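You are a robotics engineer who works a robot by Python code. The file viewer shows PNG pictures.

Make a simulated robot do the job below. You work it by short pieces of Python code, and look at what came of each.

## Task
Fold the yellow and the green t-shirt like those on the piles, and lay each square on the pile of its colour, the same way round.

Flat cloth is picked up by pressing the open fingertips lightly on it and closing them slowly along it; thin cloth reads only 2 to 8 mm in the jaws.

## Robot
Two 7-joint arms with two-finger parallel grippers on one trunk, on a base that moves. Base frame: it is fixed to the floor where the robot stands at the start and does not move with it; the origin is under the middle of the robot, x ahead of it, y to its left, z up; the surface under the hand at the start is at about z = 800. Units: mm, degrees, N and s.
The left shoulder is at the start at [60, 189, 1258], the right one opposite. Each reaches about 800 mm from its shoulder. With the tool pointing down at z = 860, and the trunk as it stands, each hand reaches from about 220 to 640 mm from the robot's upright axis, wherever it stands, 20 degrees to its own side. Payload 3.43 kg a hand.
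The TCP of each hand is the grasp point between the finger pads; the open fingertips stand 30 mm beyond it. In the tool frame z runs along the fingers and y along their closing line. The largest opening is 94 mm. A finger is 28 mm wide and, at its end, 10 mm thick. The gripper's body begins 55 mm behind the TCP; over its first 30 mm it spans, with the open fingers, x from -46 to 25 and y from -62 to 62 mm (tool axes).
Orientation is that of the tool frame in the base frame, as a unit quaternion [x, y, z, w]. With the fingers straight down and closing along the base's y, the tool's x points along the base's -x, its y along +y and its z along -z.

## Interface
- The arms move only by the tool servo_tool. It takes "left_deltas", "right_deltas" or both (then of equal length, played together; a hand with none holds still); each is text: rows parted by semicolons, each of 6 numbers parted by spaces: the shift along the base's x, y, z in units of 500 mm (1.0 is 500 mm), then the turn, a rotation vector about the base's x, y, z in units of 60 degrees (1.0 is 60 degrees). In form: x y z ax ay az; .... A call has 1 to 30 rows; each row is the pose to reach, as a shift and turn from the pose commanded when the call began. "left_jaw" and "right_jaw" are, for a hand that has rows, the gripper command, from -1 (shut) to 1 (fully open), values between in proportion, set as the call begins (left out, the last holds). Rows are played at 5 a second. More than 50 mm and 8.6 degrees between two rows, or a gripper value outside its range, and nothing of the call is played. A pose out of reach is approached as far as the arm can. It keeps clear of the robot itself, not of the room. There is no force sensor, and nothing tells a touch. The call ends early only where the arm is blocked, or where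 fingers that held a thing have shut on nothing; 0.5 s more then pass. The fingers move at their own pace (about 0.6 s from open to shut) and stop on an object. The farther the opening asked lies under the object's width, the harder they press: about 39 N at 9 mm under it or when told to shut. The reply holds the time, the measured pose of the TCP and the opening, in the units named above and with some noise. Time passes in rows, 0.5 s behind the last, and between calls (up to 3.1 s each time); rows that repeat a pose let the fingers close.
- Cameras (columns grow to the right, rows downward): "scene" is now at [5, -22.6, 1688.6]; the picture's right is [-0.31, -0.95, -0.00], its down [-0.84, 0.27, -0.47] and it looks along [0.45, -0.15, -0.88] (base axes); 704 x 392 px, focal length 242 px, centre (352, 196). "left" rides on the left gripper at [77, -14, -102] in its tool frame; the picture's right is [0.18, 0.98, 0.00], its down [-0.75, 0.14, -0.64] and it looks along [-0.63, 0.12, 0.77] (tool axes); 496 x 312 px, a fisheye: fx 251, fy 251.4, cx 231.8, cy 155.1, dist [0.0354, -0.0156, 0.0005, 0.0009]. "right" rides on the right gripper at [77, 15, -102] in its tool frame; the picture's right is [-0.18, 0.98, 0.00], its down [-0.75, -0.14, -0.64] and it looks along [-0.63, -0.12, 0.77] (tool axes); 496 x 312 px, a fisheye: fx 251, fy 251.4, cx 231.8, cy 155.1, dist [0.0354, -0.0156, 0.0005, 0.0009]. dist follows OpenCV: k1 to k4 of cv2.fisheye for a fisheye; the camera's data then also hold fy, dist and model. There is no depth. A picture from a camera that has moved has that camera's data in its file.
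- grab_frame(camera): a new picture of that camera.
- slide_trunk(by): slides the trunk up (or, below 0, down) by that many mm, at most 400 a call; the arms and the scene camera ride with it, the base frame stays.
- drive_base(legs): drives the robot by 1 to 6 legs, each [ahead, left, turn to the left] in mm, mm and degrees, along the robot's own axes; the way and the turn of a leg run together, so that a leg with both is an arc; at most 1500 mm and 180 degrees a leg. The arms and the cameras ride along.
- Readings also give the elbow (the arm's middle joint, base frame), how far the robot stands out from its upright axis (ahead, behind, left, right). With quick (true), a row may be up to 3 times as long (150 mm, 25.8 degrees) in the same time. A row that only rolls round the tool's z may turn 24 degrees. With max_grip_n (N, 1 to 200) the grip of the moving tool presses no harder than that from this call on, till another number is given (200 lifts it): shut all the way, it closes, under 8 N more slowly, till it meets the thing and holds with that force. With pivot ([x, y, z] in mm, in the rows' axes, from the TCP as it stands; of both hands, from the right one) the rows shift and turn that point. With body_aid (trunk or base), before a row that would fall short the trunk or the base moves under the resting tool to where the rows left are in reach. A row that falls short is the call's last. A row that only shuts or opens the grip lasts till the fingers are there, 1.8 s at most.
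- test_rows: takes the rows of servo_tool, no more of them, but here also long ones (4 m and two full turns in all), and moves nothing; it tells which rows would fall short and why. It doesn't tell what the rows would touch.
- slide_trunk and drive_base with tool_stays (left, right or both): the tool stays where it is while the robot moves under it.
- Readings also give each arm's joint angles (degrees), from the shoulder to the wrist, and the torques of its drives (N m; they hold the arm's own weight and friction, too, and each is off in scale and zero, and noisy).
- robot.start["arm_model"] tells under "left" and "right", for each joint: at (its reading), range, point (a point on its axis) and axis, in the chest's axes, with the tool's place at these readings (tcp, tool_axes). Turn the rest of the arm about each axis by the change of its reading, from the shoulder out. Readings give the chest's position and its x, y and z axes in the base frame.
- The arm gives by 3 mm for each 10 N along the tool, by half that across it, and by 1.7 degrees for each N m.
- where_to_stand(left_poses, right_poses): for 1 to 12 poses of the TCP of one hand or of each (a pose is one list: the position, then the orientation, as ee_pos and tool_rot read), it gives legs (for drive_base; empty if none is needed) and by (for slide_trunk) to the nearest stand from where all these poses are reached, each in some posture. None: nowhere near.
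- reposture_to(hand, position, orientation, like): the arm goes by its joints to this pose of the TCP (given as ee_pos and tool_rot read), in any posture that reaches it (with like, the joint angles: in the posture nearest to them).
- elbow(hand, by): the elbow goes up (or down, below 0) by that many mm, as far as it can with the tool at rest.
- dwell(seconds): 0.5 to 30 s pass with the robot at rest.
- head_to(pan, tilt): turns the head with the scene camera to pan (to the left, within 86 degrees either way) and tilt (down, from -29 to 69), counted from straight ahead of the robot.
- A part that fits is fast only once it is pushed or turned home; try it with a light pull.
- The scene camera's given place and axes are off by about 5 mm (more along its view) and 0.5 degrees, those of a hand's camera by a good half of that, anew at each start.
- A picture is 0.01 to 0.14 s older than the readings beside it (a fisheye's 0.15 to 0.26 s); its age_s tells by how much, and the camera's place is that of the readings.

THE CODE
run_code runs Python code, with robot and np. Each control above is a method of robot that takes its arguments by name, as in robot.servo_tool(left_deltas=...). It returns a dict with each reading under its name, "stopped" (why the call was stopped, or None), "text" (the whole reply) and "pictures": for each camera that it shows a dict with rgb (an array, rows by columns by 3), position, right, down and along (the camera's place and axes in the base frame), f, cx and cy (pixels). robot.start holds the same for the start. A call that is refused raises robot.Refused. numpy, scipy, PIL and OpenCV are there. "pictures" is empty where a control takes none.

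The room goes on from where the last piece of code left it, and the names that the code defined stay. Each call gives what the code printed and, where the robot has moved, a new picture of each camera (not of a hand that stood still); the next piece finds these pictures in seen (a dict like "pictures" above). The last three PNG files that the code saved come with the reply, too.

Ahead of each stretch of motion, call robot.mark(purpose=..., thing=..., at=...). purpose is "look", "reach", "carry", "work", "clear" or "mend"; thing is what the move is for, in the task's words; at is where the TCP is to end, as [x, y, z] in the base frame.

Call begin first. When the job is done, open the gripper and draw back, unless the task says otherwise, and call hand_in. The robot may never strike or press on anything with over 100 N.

Request:
begin()

```text
The code runs in /workdir/runs/start0.
clock: 0.0
left_ee_pos: [350.0, -6.8, 1042.4]
left_tool_rot: [-0.002, 1.0, 0.0, -0.001]
left_width: 94.0
left_joint angles: [-33.9, 25.7, 21.7, 109.3, 0.2, 23.3, 33.9]
left_joint torques: [-0.47, -15.49, -9.19, -3.2, -0.1, 0.06, -0.01]
left_elbow: [234.1, 71.9, 1483.0]
right_ee_pos: [279.8, -389.6, 1052.3]
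right_tool_rot: [-0.001, 1.0, -0.001, 0.001]
right_width: 94.0
right_joint angles: [42.3, 16.0, 26.5, 119.1, 0.0, 18.2, -42.4]
right_joint torques: [0.71, -7.72, -6.24, -2.58, 0.01, 0.08, 0.03]
right_elbow: [190.0, -308.1, 1503.9]
trunk travel left (down, up): [-830.0, 160.0]
robot x, y, heading: [-2.8, 0.1, 0.2]
stands out: [400.0, 230.0, 280.0, 450.0]
chest position: [1.5, -1.4, 1257.2]
chest axes: [[1.0, 0.0, -0.0011], [0.0, 1.0, 0.0012], [0.0011, -0.0012, 1.0]]
head pan, tilt: [-18.0, 61.6]
at 0 s; pictures: scene, right, left
```

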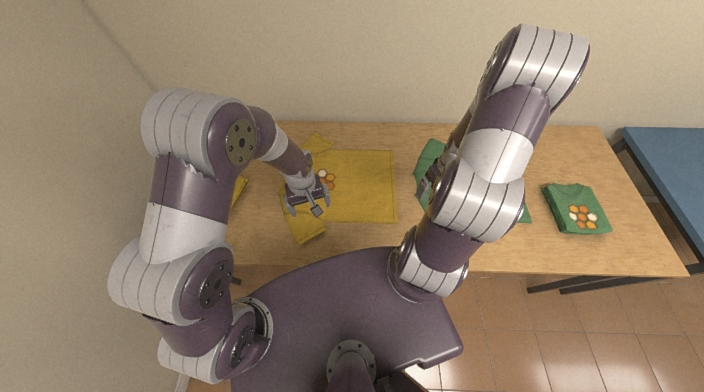

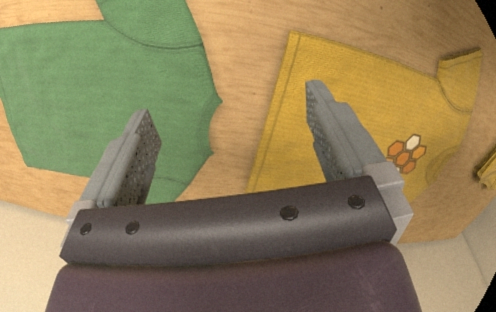

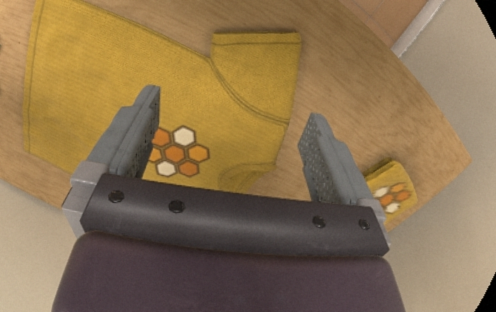

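```python
import cv2, os
from PIL import Image
print(os.getcwd())
S=robot.start
print(S.keys())
for k,p in S['pictures'].items():
    print(k,{kk:(vv if kk!='rgb' else vv.shape) for kk,vv in p.items()})
print(S['arm_model'])
def up(p,name,s=2,crop=None):
    im=p['rgb'] if isinstance(p,dict) else p
    if crop: im=im[crop[1]:crop[3],crop[0]:crop[2]]
    Image.fromarray(cv2.resize(np.ascontiguousarray(im),None,fx=s,fy=s,interpolation=cv2.INTER_CUBIC)).save(name)
up(S['pictures']['scene'],'a.png',3,(150,80,704,320))
up(S['pictures']['left'],'b.png',2.5)
up(S['pictures']['right'],'c.png',2.5)
```

```text
/workdir/runs/start0
dict_keys(['stopped', 'text', 'clock', 'left_ee_pos', 'left_tool_rot', 'left_width', 'left_joint angles', 'left_joint torques', 'left_elbow', 'right_ee_pos', 'right_tool_rot', 'right_width', 'right_joint angles', 'right_joint torques', 'right_elbow', 'trunk travel left (down, up)', 'robot x, y, heading', 'stands out', 'chest position', 'chest axes', 'head pan, tilt', 'pictures', 'arm_model'])
scene {'position': array([   5. ,  -22.6, 1688.6]), 'right': array([-3.089e-01, -9.511e-01, -8.000e-04]), 'down': array([-0.8374,  0.2724, -0.474 ]), 'along': array([ 0.451 , -0.1458, -0.8805]), 'f': 241.7, 'cx': 352.0, 'cy': 196.0, 'age_s': 0.051, 'rgb': (392, 704, 3)}
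right {'position': array([ 202.5, -373.8, 1154.1]), 'right': array([ 0.1825,  0.9832, -0.0017]), 'down': array([ 0.7527, -0.1385,  0.6437]), 'along': array([ 0.6326, -0.1187, -0.7653]), 'f': 251.0, 'cx': 231.8, 'cy': 155.1, 'fy': 251.4, 'dist': array([ 0.0354, -0.0156,  0.0005,  0.0009]), 'model': 'fisheye', 'age_s': 0.236, 'rgb': (312, 496, 3)}
left {'position': array([ 272.7,  -22. , 1144.1]), 'right': array([-0.1887,  0.982 , -0.    ]), 'down': array([0.7542, 0.145 , 0.6405]), 'along': array([ 0.6289,  0.1208, -0.768 ]), 'f': 251.0, 'cx': 231.8, 'cy': 155.1, 'fy': 251.4, 'dist': array([ 0.0354, -0.0156,  0.0005,  0.0009]), 'model': 'fisheye', 'age_s': 0.219, 'rgb': (312, 496, 3)}
{'left': {'at': [-33.86, 25.67, 21.66, 109.33, 0.23, 23.32, 33.89], 'range': [[-129.0, 129.0], [-18.0, 155.0], [-26.0, 95.0], [2.0, 147.0], [-164.0, 164.0], [-115.0, 55.0], [-172.0, 172.0]], 'point': [[58.7, 190.2, -99.8], [58.6, 190.3, 0.2], [115.6, 152.2, 143.4], [232.0, 74.1, 225.8], [286.9, 37.2, 160.1], [347.6, -3.6, -8.6], [347.7, -3.8, -78.6]], 'axis': [[-0.0011, 0.0012, 1.0], [0.5571, 0.8304, -0.0004], [0.5571, 0.8304, -0.0004], [0.5571, 0.8304, -0.0004], [-0.33, 0.2218, 0.9175], [0.554, 0.8325, -0.002], [-0.0005, 0.0027, 1.0]], 'slides': [False, False, False, False, False, False, False], 'tcp': [347.7, -4.1, -213.6], 'tool_axes': [[-1.0, -0.0044, -0.0004], [-0.0044, 1.0, -0.0027], [0.0005, -0.0027, -1.0]]}, 'right': {'at': [42.35, 15.96, 26.46, 119.11, -0.02, 18.21, -42.39], 'range': [[-129.0, 129.0], [-18.0, 155.0], [-26.0, 95.0], [2.0, 147.0], [-164.0, 164.0], [-115.0, 55.0], [-172.0, 172.0]], 'point': [[58.7, -187.5, -99.3], [58.6, -187.3, 0.7], [90.7, -216.6, 153.4], [188.7, -305.8, 247.4], [233.3, -346.6, 176.4], [276.6, -386.0, 2.1], [276.9, -386.3, -67.9]], 'axis': [[0.0011, -0.0012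, -1.0], [0.6737, 0.739, -0.0001], [0.6737, 0.739, -0.0001], [0.6737, 0.739, -0.0001], [0.2352, -0.2145, -0.948], [0.6734, 0.7393, -0.0003], [0.0043, -0.0043, -1.0]], 'slides': [False, False, False, False, False, False, False], 'tcp': [277.5, -386.9, -202.9], 'tool_axes': [[-1.0, -0.0012, -0.0043], [-0.0012, 1.0, -0.0043], [0.0043, -0.0043, -1.0]]}}
at 0 s; pictures: a.png, b.png, c.png
```

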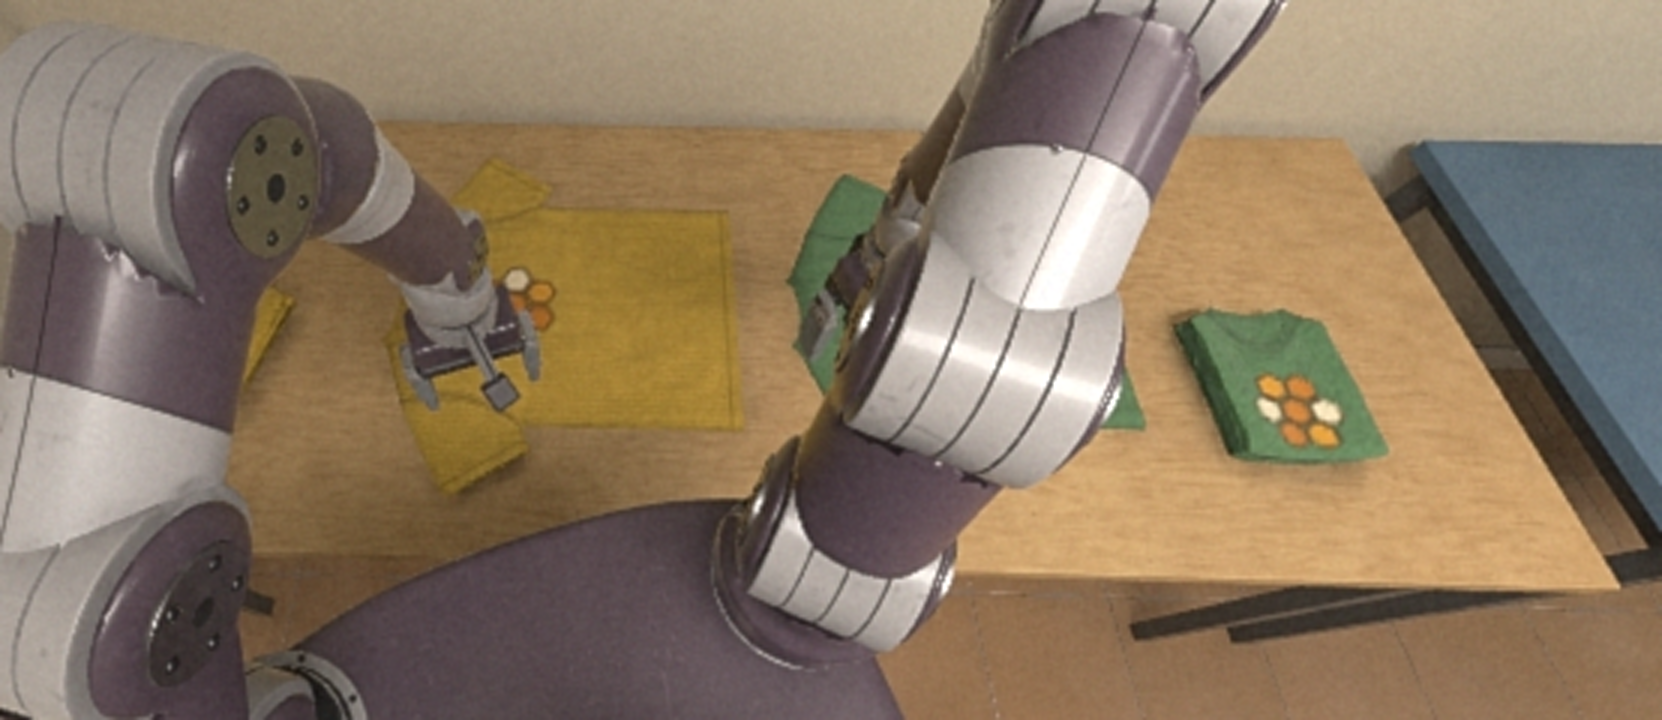

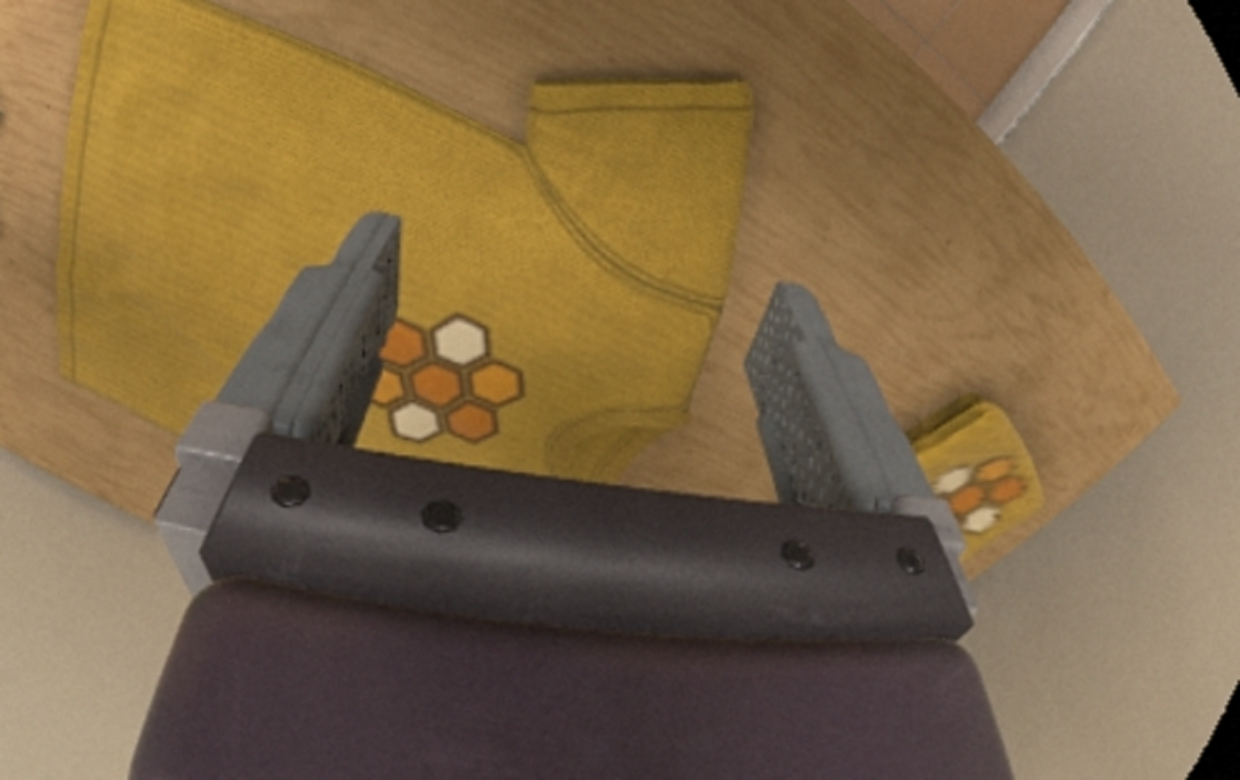

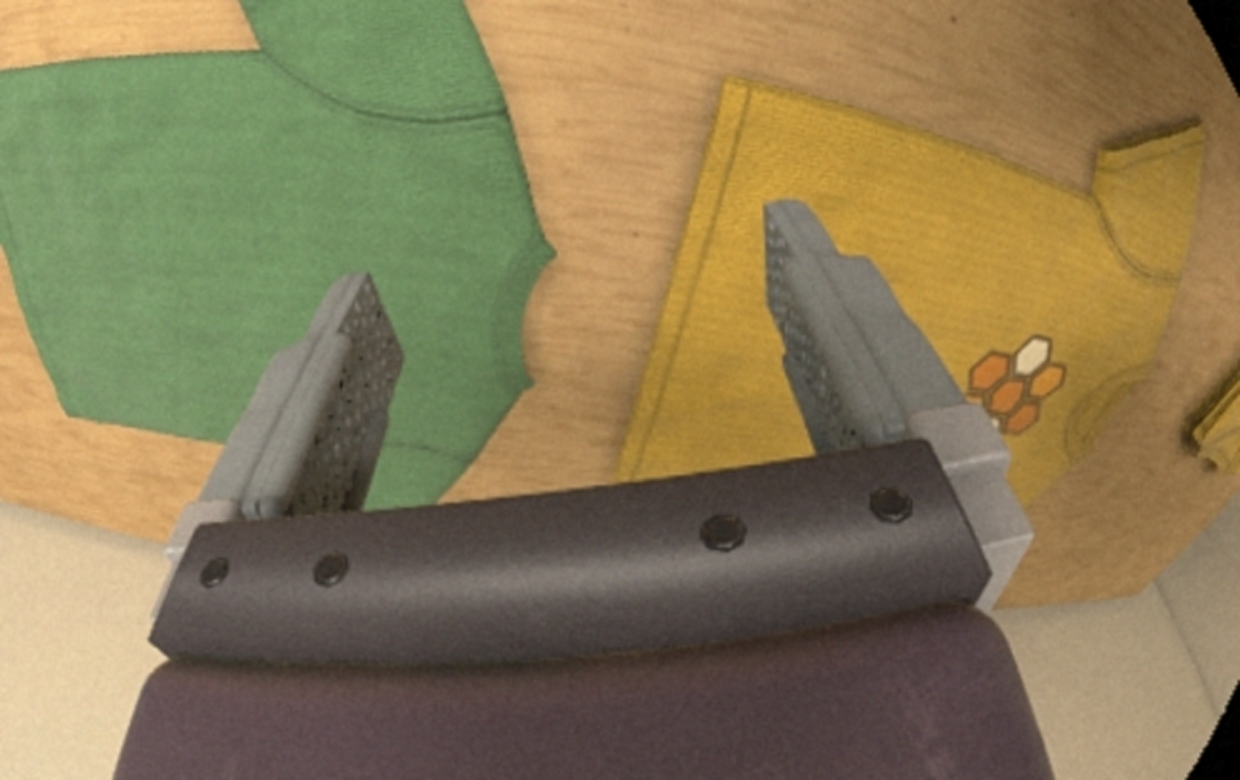

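```python
def proj(p,P):
    P=np.asarray(P,float); d=P-np.asarray(p['position'])
    x=d@np.asarray(p['right']); y=d@np.asarray(p['down']); z=d@np.asarray(p['along'])
    if p.get('model')=='fisheye':
        r=np.hypot(x,y); th=np.arctan2(r,z); k=p['dist']
        td=th*(1+k[0]*th**2+k[1]*th**4+k[2]*th**6+k[3]*th**8)
        s=td/np.maximum(r,1e-9)
        u=p['cx']+p['f']*x*s; v=p['cy']+p['fy']*y*s
        bad=th>1.45
    else:
        u=p['cx']+p['f']*x/z; v=p['cy']+p['f']*y/z; bad=z<=0
    return np.where(bad,-1e4,u),np.where(bad,-1e4,v)
def ray(p,u,v):
    if p.get('model')=='fisheye':
        a=(u-p['cx'])/p['f']; b=(v-p['cy'])/p['fy']; td=np.hypot(a,b); th=td; k=p['dist']
        for i in range(20): th=td/(1+k[0]*th**2+k[1]*th**4+k[2]*th**6+k[3]*th**8)
        s=np.sin(th)/max(td,1e-9); c=np.array([a*s,b*s,np.cos(th)])
    else:
        c=np.array([(u-p['cx'])/p['f'],(v-p['cy'])/p['f'],1]); c/=np.linalg.norm(c)
    return c[0]*np.asarray(p['right'])+c[1]*np.asarray(p['down'])+c[2]*np.asarray(p['along'])
def hit(p,u,v,z=800):
    d=ray(p,u,v); o=np.asarray(p['position']); return o+d*(z-o[2])/d[2]
def tri(obs):
    A=np.zeros((3,3)); b=np.zeros(3)
    for p,u,v in obs:
        d=ray(p,u,v); M=np.eye(3)-np.outer(d,d); A+=M; b+=M@np.asarray(p['position'])
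    X=np.linalg.solve(A,b)
    return X,[float(np.linalg.norm(np.cross(X-np.asarray(p['position']),ray(p,u,v)))) for p,u,v in obs]
def ortho(p,name=None,xr=(-200,1000),yr=(-1300,800),z=800,s=0.7,grid=100):
    xs=np.arange(xr[1],xr[0],-1/s); ys=np.arange(yr[1],yr[0],-1/s)
    X,Y=np.meshgrid(xs,ys,indexing='ij'); P=np.stack([X,Y,np.full_like(X,z)],-1)
    u,v=proj(p,P)
    im=cv2.remap(np.ascontiguousarray(p['rgb']),u.astype(np.float32),v.astype(np.float32),cv2.INTER_CUBIC)
    if grid:
        ov=im.copy()
        for x in range(int(np.ceil(xr[0]/grid))*grid,xr[1]+1,grid):
            r=int(round((xr[1]-x)*s)); cv2.line(ov,(0,r),(im.shape[1],r),(0,0,255),1); cv2.putText(im,str(x),(2,r-2),0,0.42,(255,0,0),1,cv2.LINE_AA);cv2.putText(ov,str(x),(2,r-2),0,0.42,(255,0,0),1,cv2.LINE_AA)
        for y in range(int(np.ceil(yr[0]/grid))*grid,yr[1]+1,grid):
            c=int(round((yr[1]-y)*s)); cv2.line(ov,(c,0),(c,im.shape[0]),(0,0,255),1); cv2.putText(im,str(y),(c+2,12),0,0.42,(255,0,0),1,cv2.LINE_AA); cv2.putText(ov,str(y),(c+2,12),0,0.42,(255,0,0),1,cv2.LINE_AA)
        im=cv2.addWeighted(im,0.75,ov,0.25,0)
    if name: Image.fromarray(im).save(name)
    return im
P0=S['pictures']
ortho(P0['scene'],'a.png');ortho(P0['left'],'b.png');ortho(P0['right'],'c.png')
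```

```text
at 0 s; pictures: a.png, b.png, c.png
```

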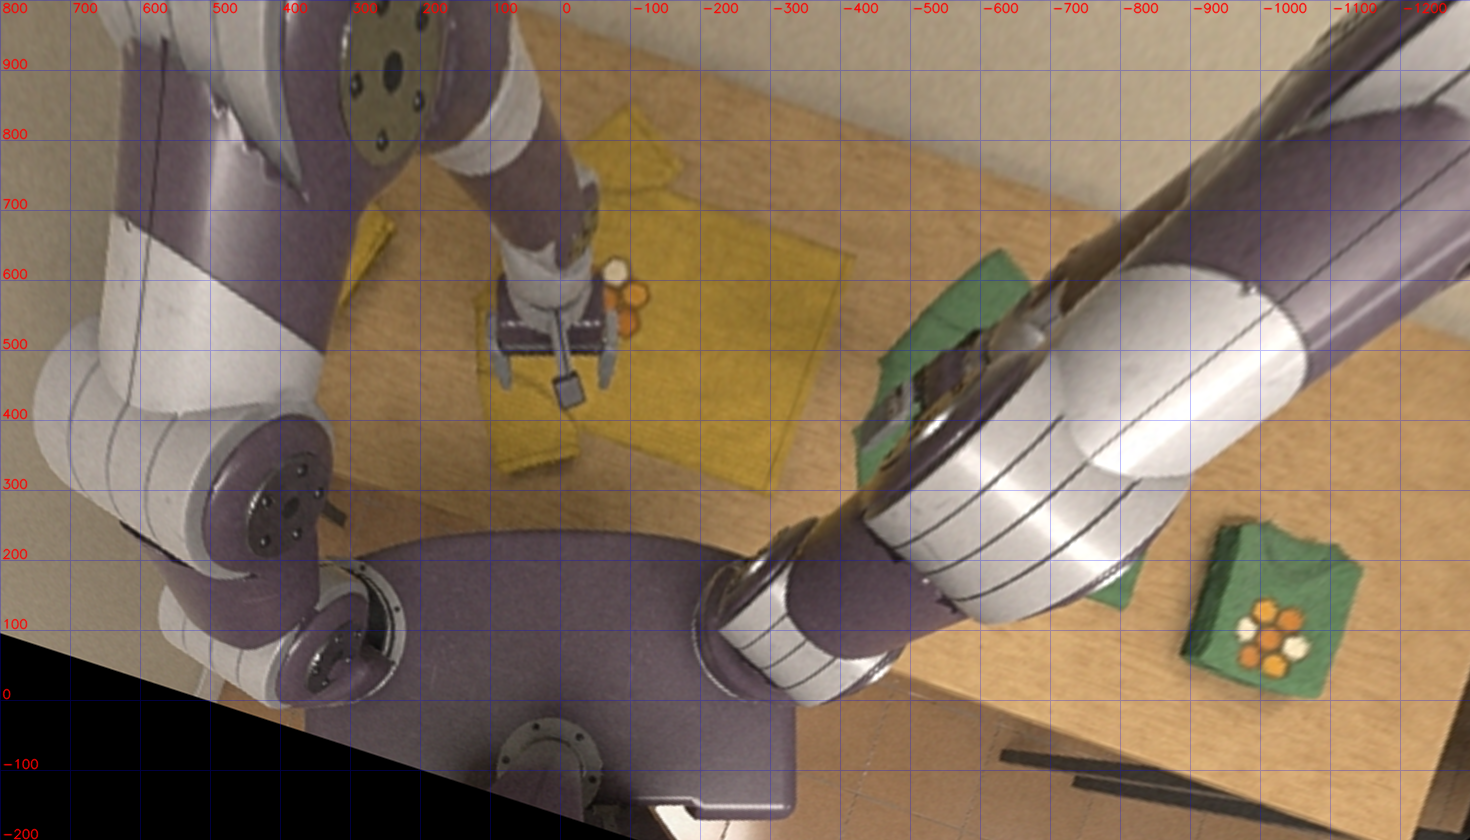

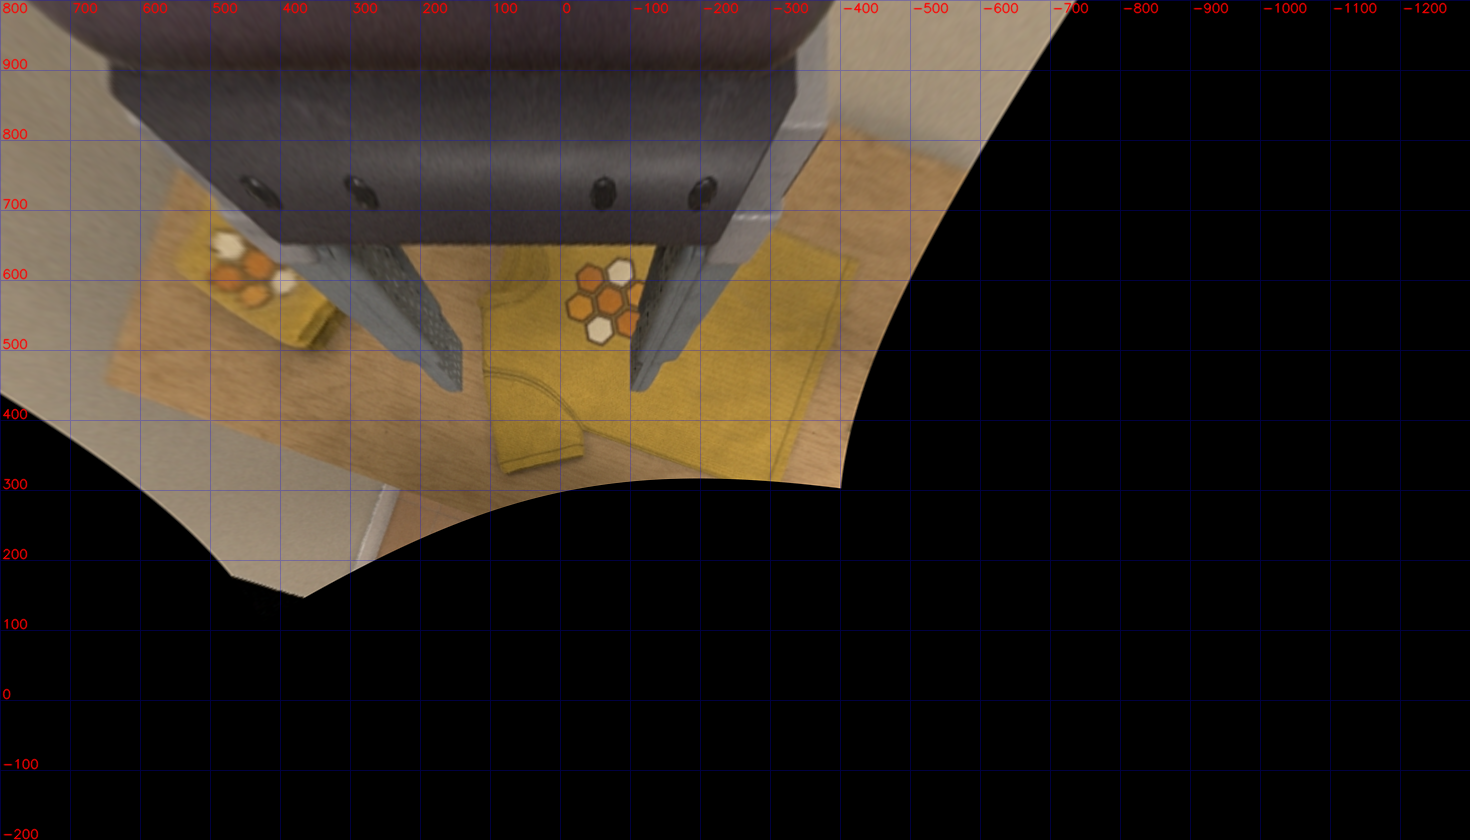

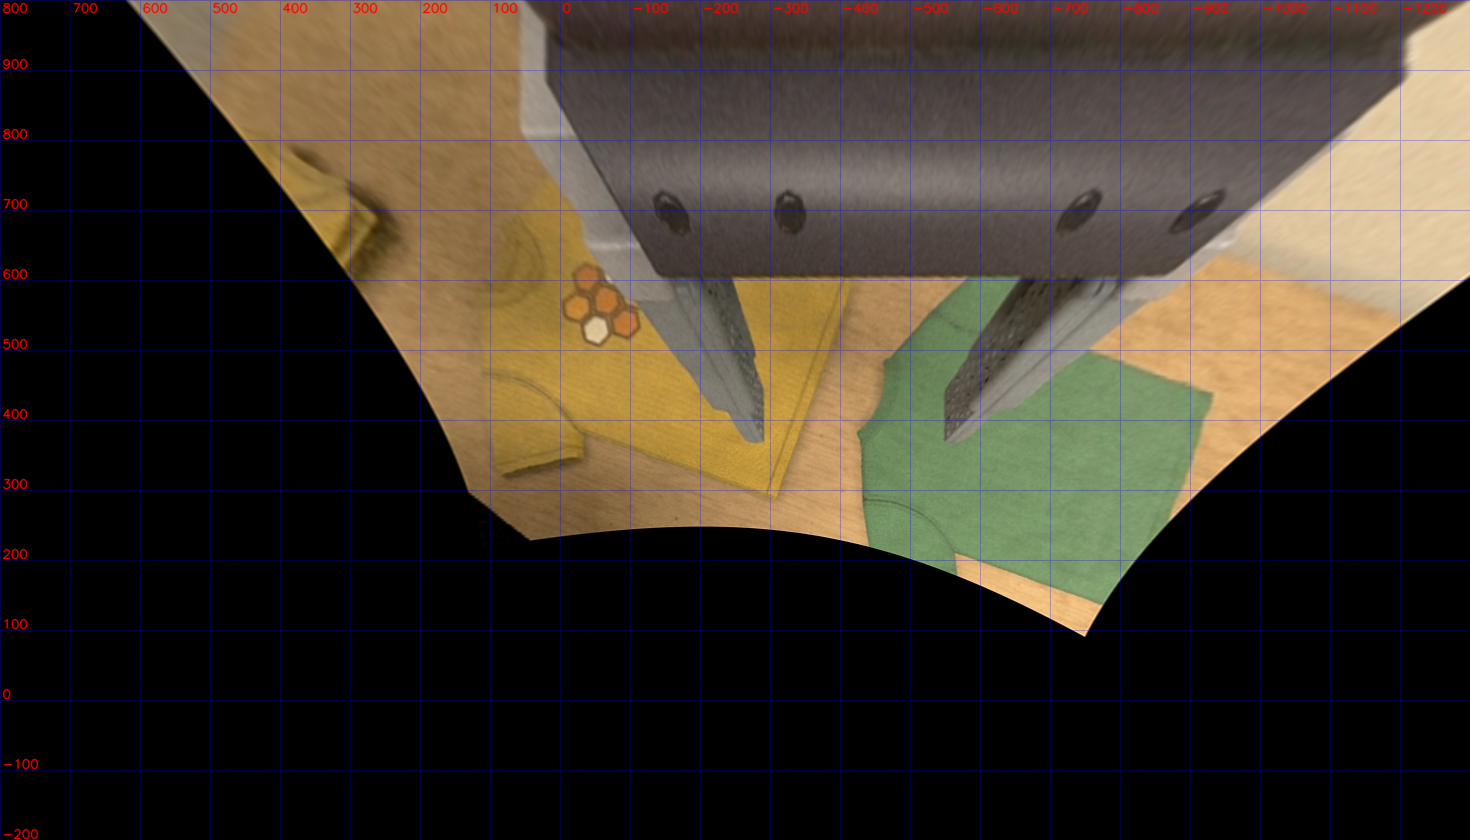

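```python
r=robot.grab_frame(camera='scene'); print(r.keys(), r['pictures'].keys())
def avg(cam,n=6):
    ims=[]
    for i in range(n):
        p=robot.grab_frame(camera=cam)['pictures'][cam]; ims.append(p['rgb'].astype(np.float32))
    p=dict(p); p['rgb']=np.clip(np.mean(ims,0),0,255).astype(np.uint8); return p
A0={c:avg(c) for c in ['scene','left','right']}
TH=np.radians(-18.7)
def setT(th):
    global TH,EU,EV
    TH=th; EU=np.array([np.cos(TH),np.sin(TH),0]); EV=np.array([-np.sin(TH),np.cos(TH),0])
setT(TH)
def T2B(u,v,z): return u*EU+v*EV+np.array([0,0,z])
def B2T(P): P=np.asarray(P,float); return np.array([P@EU,P@EV,P[2]])
def orthoT(p,name=None,ur=(150,950),vr=(-1300,800),z=800,s=0.7,grid=100,gain=1.0):
    us=ur[1]-np.arange(int((ur[1]-ur[0])*s))/s; vs=vr[1]-np.arange(int((vr[1]-vr[0])*s))/s
    U,V=np.meshgrid(us,vs,indexing='ij'); P=U[...,None]*EU+V[...,None]*EV+np.array([0,0,z])
    u,v=proj(p,P)
    im=cv2.remap(np.ascontiguousarray(p['rgb']),u.astype(np.float32),v.astype(np.float32),cv2.INTER_CUBIC)
    if gain!=1: im=np.clip(im*gain,0,255).astype(np.uint8)
    if grid:
        ov=im.copy(); txt=[]
        for x in range(int(np.ceil(ur[0]/grid))*grid,int(ur[1])+1,grid):
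            r=int(round((ur[1]-x)*s)); cv2.line(ov,(0,r),(im.shape[1],r),(0,0,255),1); txt.append((str(x),(2,r-2)))
        for y in range(int(np.ceil(vr[0]/grid))*grid,int(vr[1])+1,grid):
            c=int(round((vr[1]-y)*s)); cv2.line(ov,(c,0),(c,im.shape[0]),(0,0,255),1); txt.append((str(y),(c+2,12)))
        im=cv2.addWeighted(im,0.75,ov,0.25,0)
        for t,xy in txt: cv2.putText(im,t,xy,0,0.45,(255,0,0),1,cv2.LINE_AA)
    if name: Image.fromarray(im).save(name)
    return im
orthoT(A0['scene'],'a.png')
up(A0['scene'],'b.png',10,(525,170,625,245))
up(A0['left'],'c.png',10,(350,145,440,235))
```

```text
dict_keys(['stopped', 'text', 'taken', 'pictures']) dict_keys(['scene'])
at 0 s; pictures: a.png, b.png, c.png
```

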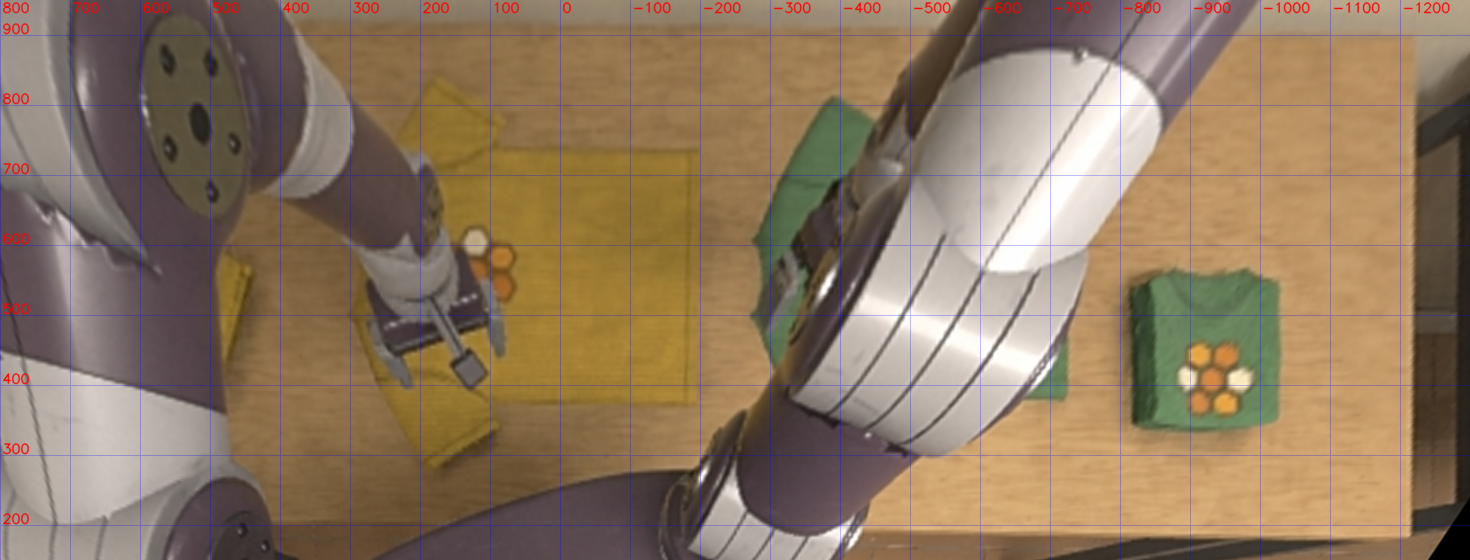

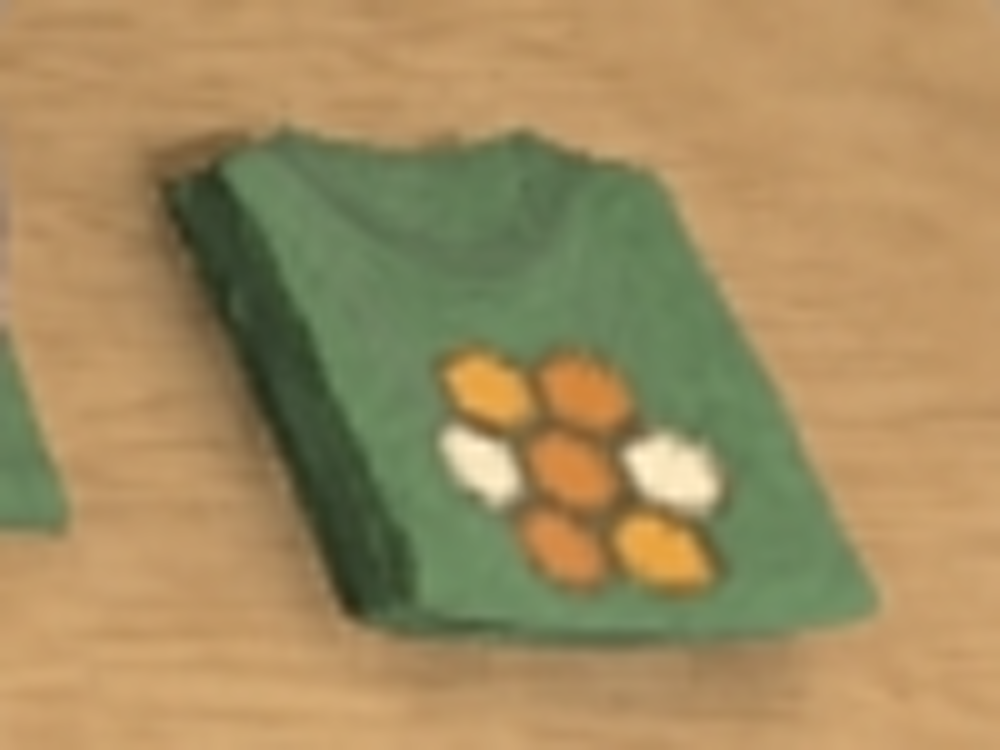

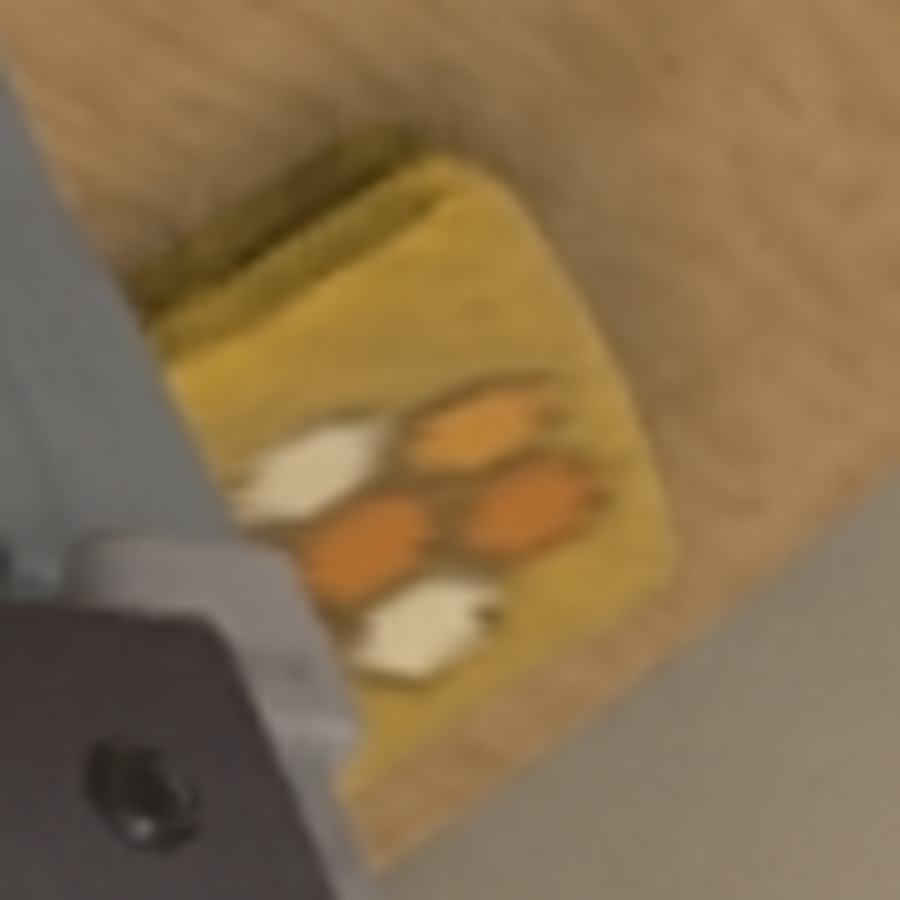

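```python
setT(np.radians(-19.2))
orthoT(A0['left'],'a.png',ur=(180,850),vr=(-250,800),s=1.4,grid=50)
orthoT(A0['right'],'b.png',ur=(180,850),vr=(-850,350),s=1.25,grid=50)
orthoT(A0['scene'],'c.png',ur=(180,950),vr=(-1100,350),s=1.05,grid=50)
# table height from the print's centre
L,R=A0['left'],A0['right']
for nm,ob in dict(ctr=[(L,436/2.5-.3,384/2.5-.3),(R,1010/2.5-.3,397/2.5-.3)],white=[(L,460/2.5-.3,340/2.5-.3),(R,1033/2.5-.3,356/2.5-.3)],pit=[(L,526/2.5-.3,152/2.5-.3),(R,1094/2.5-.3,195/2.5-.3)],slv=[(L,750/2.5-.3,82/2.5-.3),(R,1200/2.5-.3,125/2.5-.3)],slv2=[(L,536/2.5-.3,84/2.5-.3),(R,1100/2.5-.3,152/2.5-.3)]).items():
    X,e=tri(ob); print(nm,B2T(X).round(1),np.round(e,1))
```

```text
ctr [554.  119.2 809.4] [0.4 0.4]
white [512.2 119.6 806.5] [0. 0.]
pit [373.9  98.6 802.2] [3.8 3.8]
slv [278.9 183.9 800. ] [0.1 0.1]
slv2 [340.   85.5 800.5] [1. 1.]
at 0 s; pictures: a.png, b.png, c.png
```

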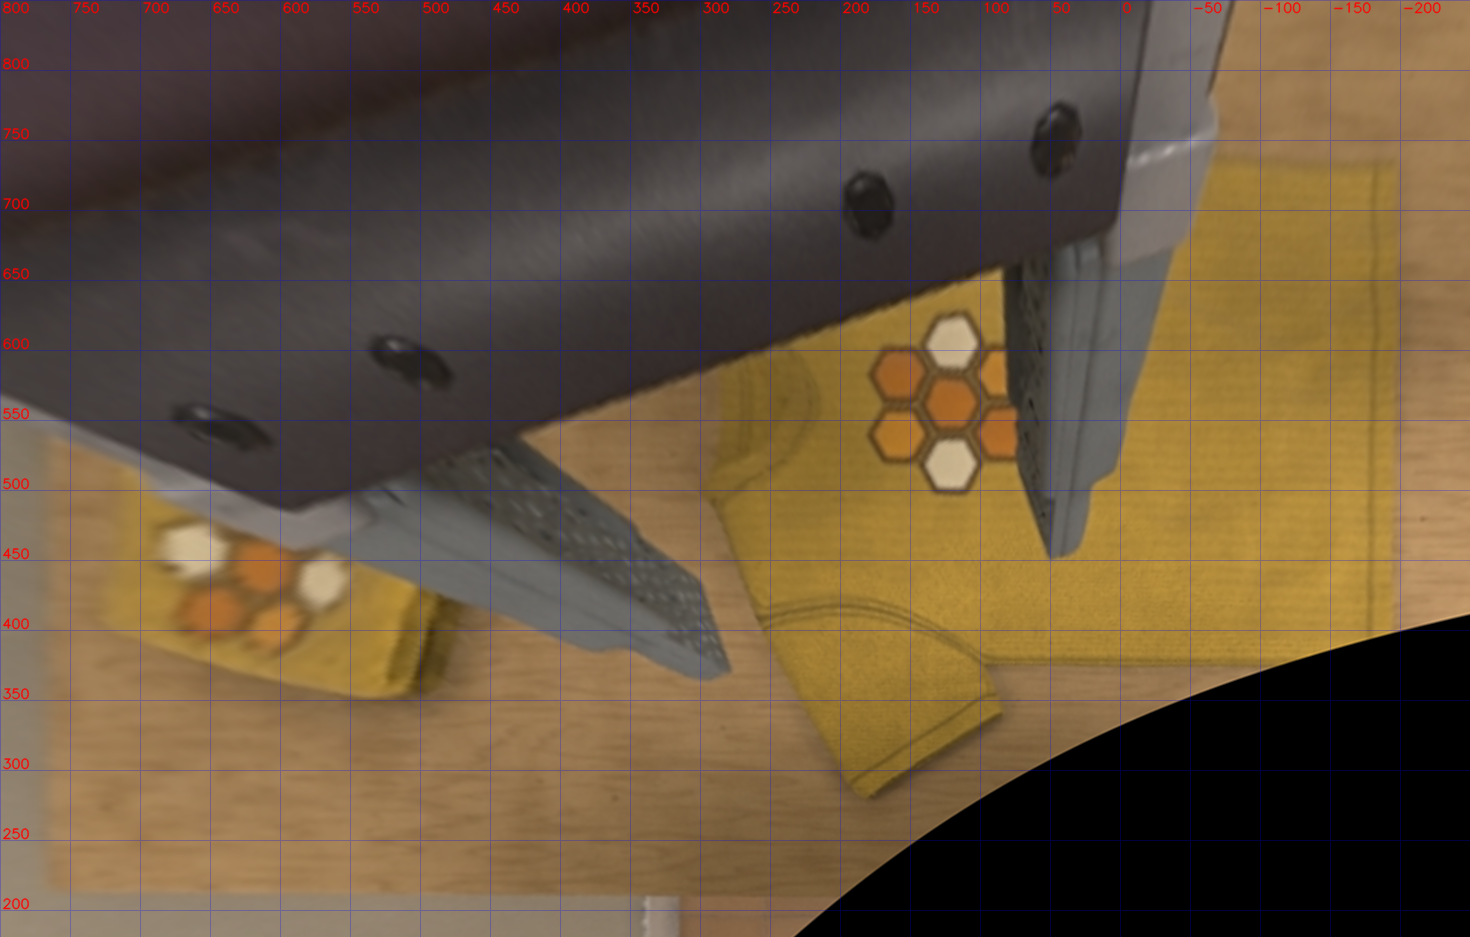

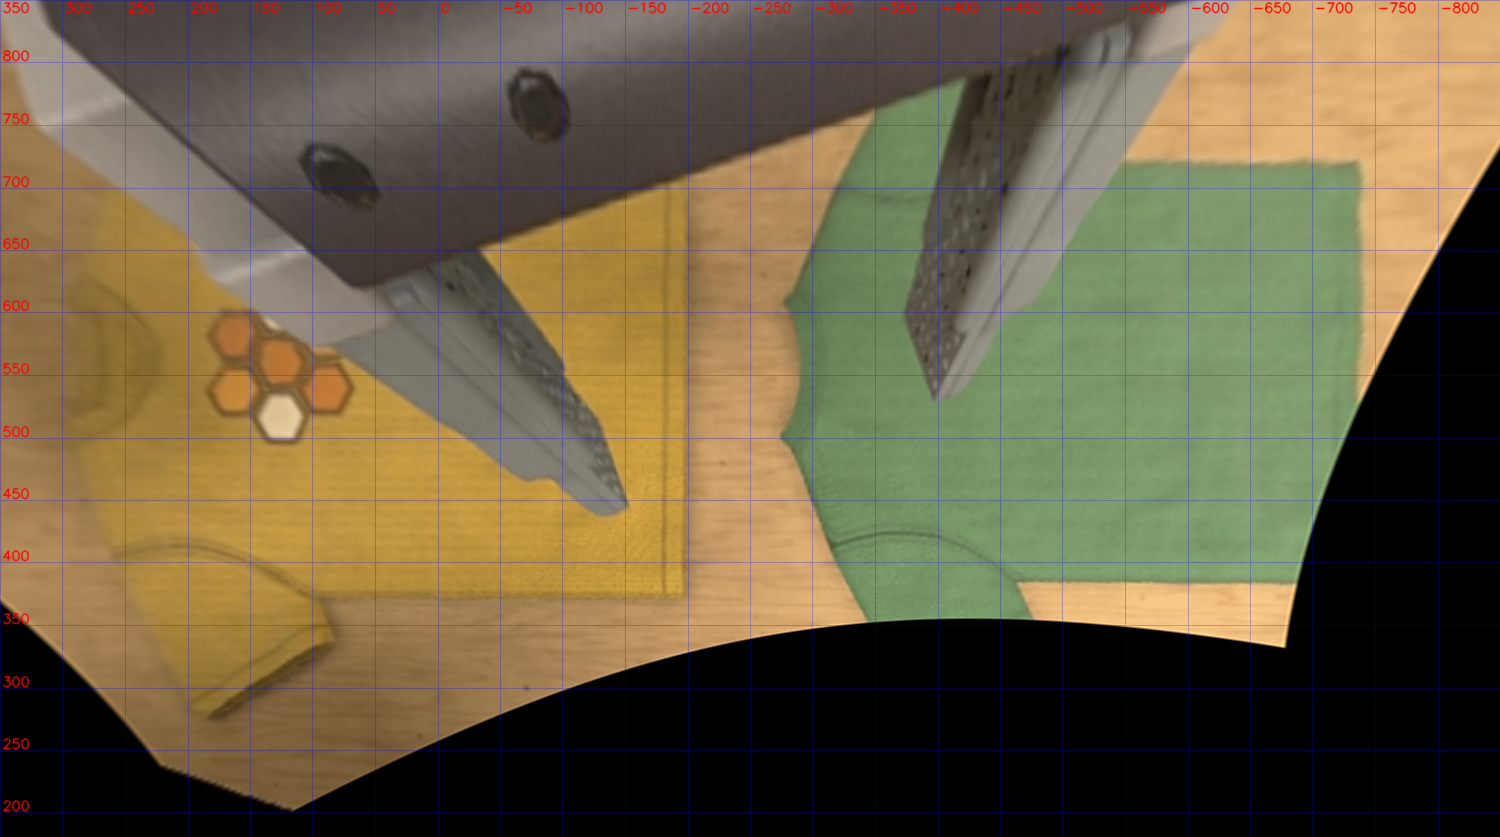

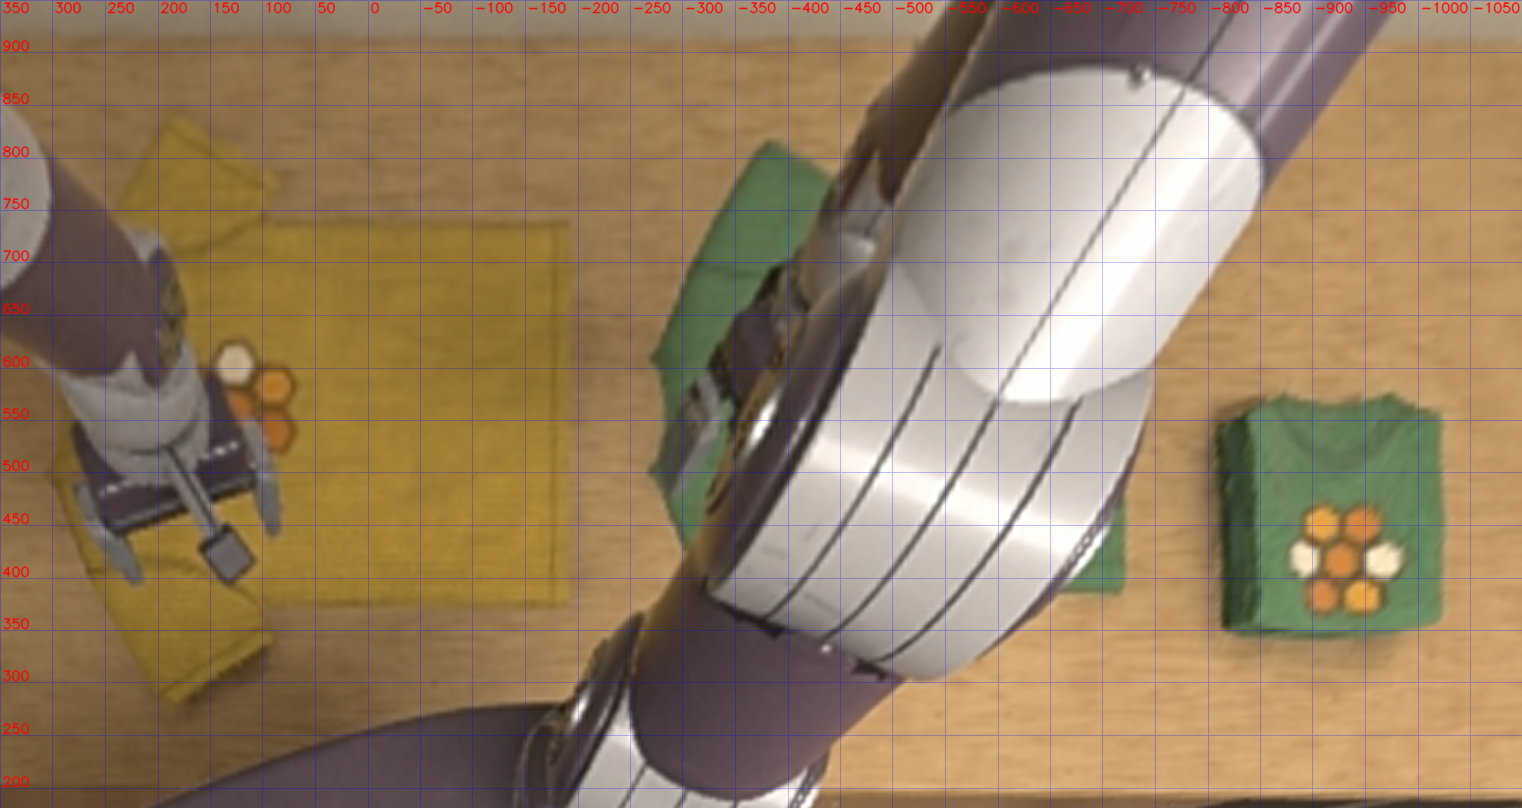

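```python
from scipy.spatial.transform import Rotation as Rot, Slerp
from scipy.optimize import least_squares
AM=S['arm_model']
def fk(hand,q,allp=False):
    m=AM[hand]; R=np.eye(3); t=np.zeros(3); pts=[]
    for i in range(7):
        p=np.array(m['point'][i]); a=np.array(m['axis'][i]); a=a/np.linalg.norm(a)
        pts.append(R@p+t)
        Ri=Rot.from_rotvec(a*np.radians(q[i]-m['at'][i])).as_matrix()
        t=R@(p-Ri@p)+t; R=R@Ri
    P=R@np.array(m['tcp'])+t; Rt=R@np.array(m['tool_axes']).T
    return (P,Rt,pts) if allp else (P,Rt)
def ik(hand,P,Rt,q0=None):
    m=AM[hand]; rg=np.array(m['range']); q0=np.array(m['at'] if q0 is None else q0,float)
    q0=np.clip(q0,rg[:,0]+3.1,rg[:,1]-3.1)
    def f(q):
        p,R=fk(hand,q); return np.r_[p-P,200*Rot.from_matrix(R@Rt.T).as_rotvec(),0.005*(q-q0)]
    s=least_squares(f,q0,bounds=(rg[:,0]+3,rg[:,1]-3)); return s.x,np.linalg.norm(s.fun[:6])
RD=np.array([[-1,0,0],[0,1,0],[0,0,-1.]])
def Rz(a): return Rot.from_euler('z',a,degrees=True).as_matrix()
def Ry(a): return Rot.from_euler('y',a,degrees=True).as_matrix()
def Rx(a): return Rot.from_euler('x',a,degrees=True).as_matrix()
for chest in (1257,1160,1080):
  for tilt in (0,15,30,45):
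    out=[]
    for x in range(200,900,20):
        Rt=Ry(-tilt)@RD; tip=np.array([x,190,800-chest]); q,e=ik('left',tip-30*Rt[:,2],Rt)
        if e<1: out.append(x)
    print(chest,tilt,out[0],out[-1])
print(robot.where_to_stand(left_poses=[list(T2B(790,-390,830))+[0,1,0,0]],right_poses=[list(T2B(700,-700,830))+[0,1,0,0]]))
up(A0['scene'],'a.png',4,(150,230,520,392))
```

```text
1257 0 200 600
1257 15 200 660
1257 30 200 700
1257 45 200 740
1160 0 200 600
1160 15 200 680
1160 30 200 740
1160 45 200 780
1080 0 200 600
1080 15 200 700
1080 30 200 760
1080 45 260 800
{'stopped': None, 'text': 'legs: [[75.0, -525.0, 0.0], [0.0, 0.0, -30.0]]\nby: -100.0', 'legs': [[75.0, -525.0, 0.0], [0.0, 0.0, -30.0]], 'by': -100.0, 'pictures': {}}
at 0 s; pictures: scene, a.png
```

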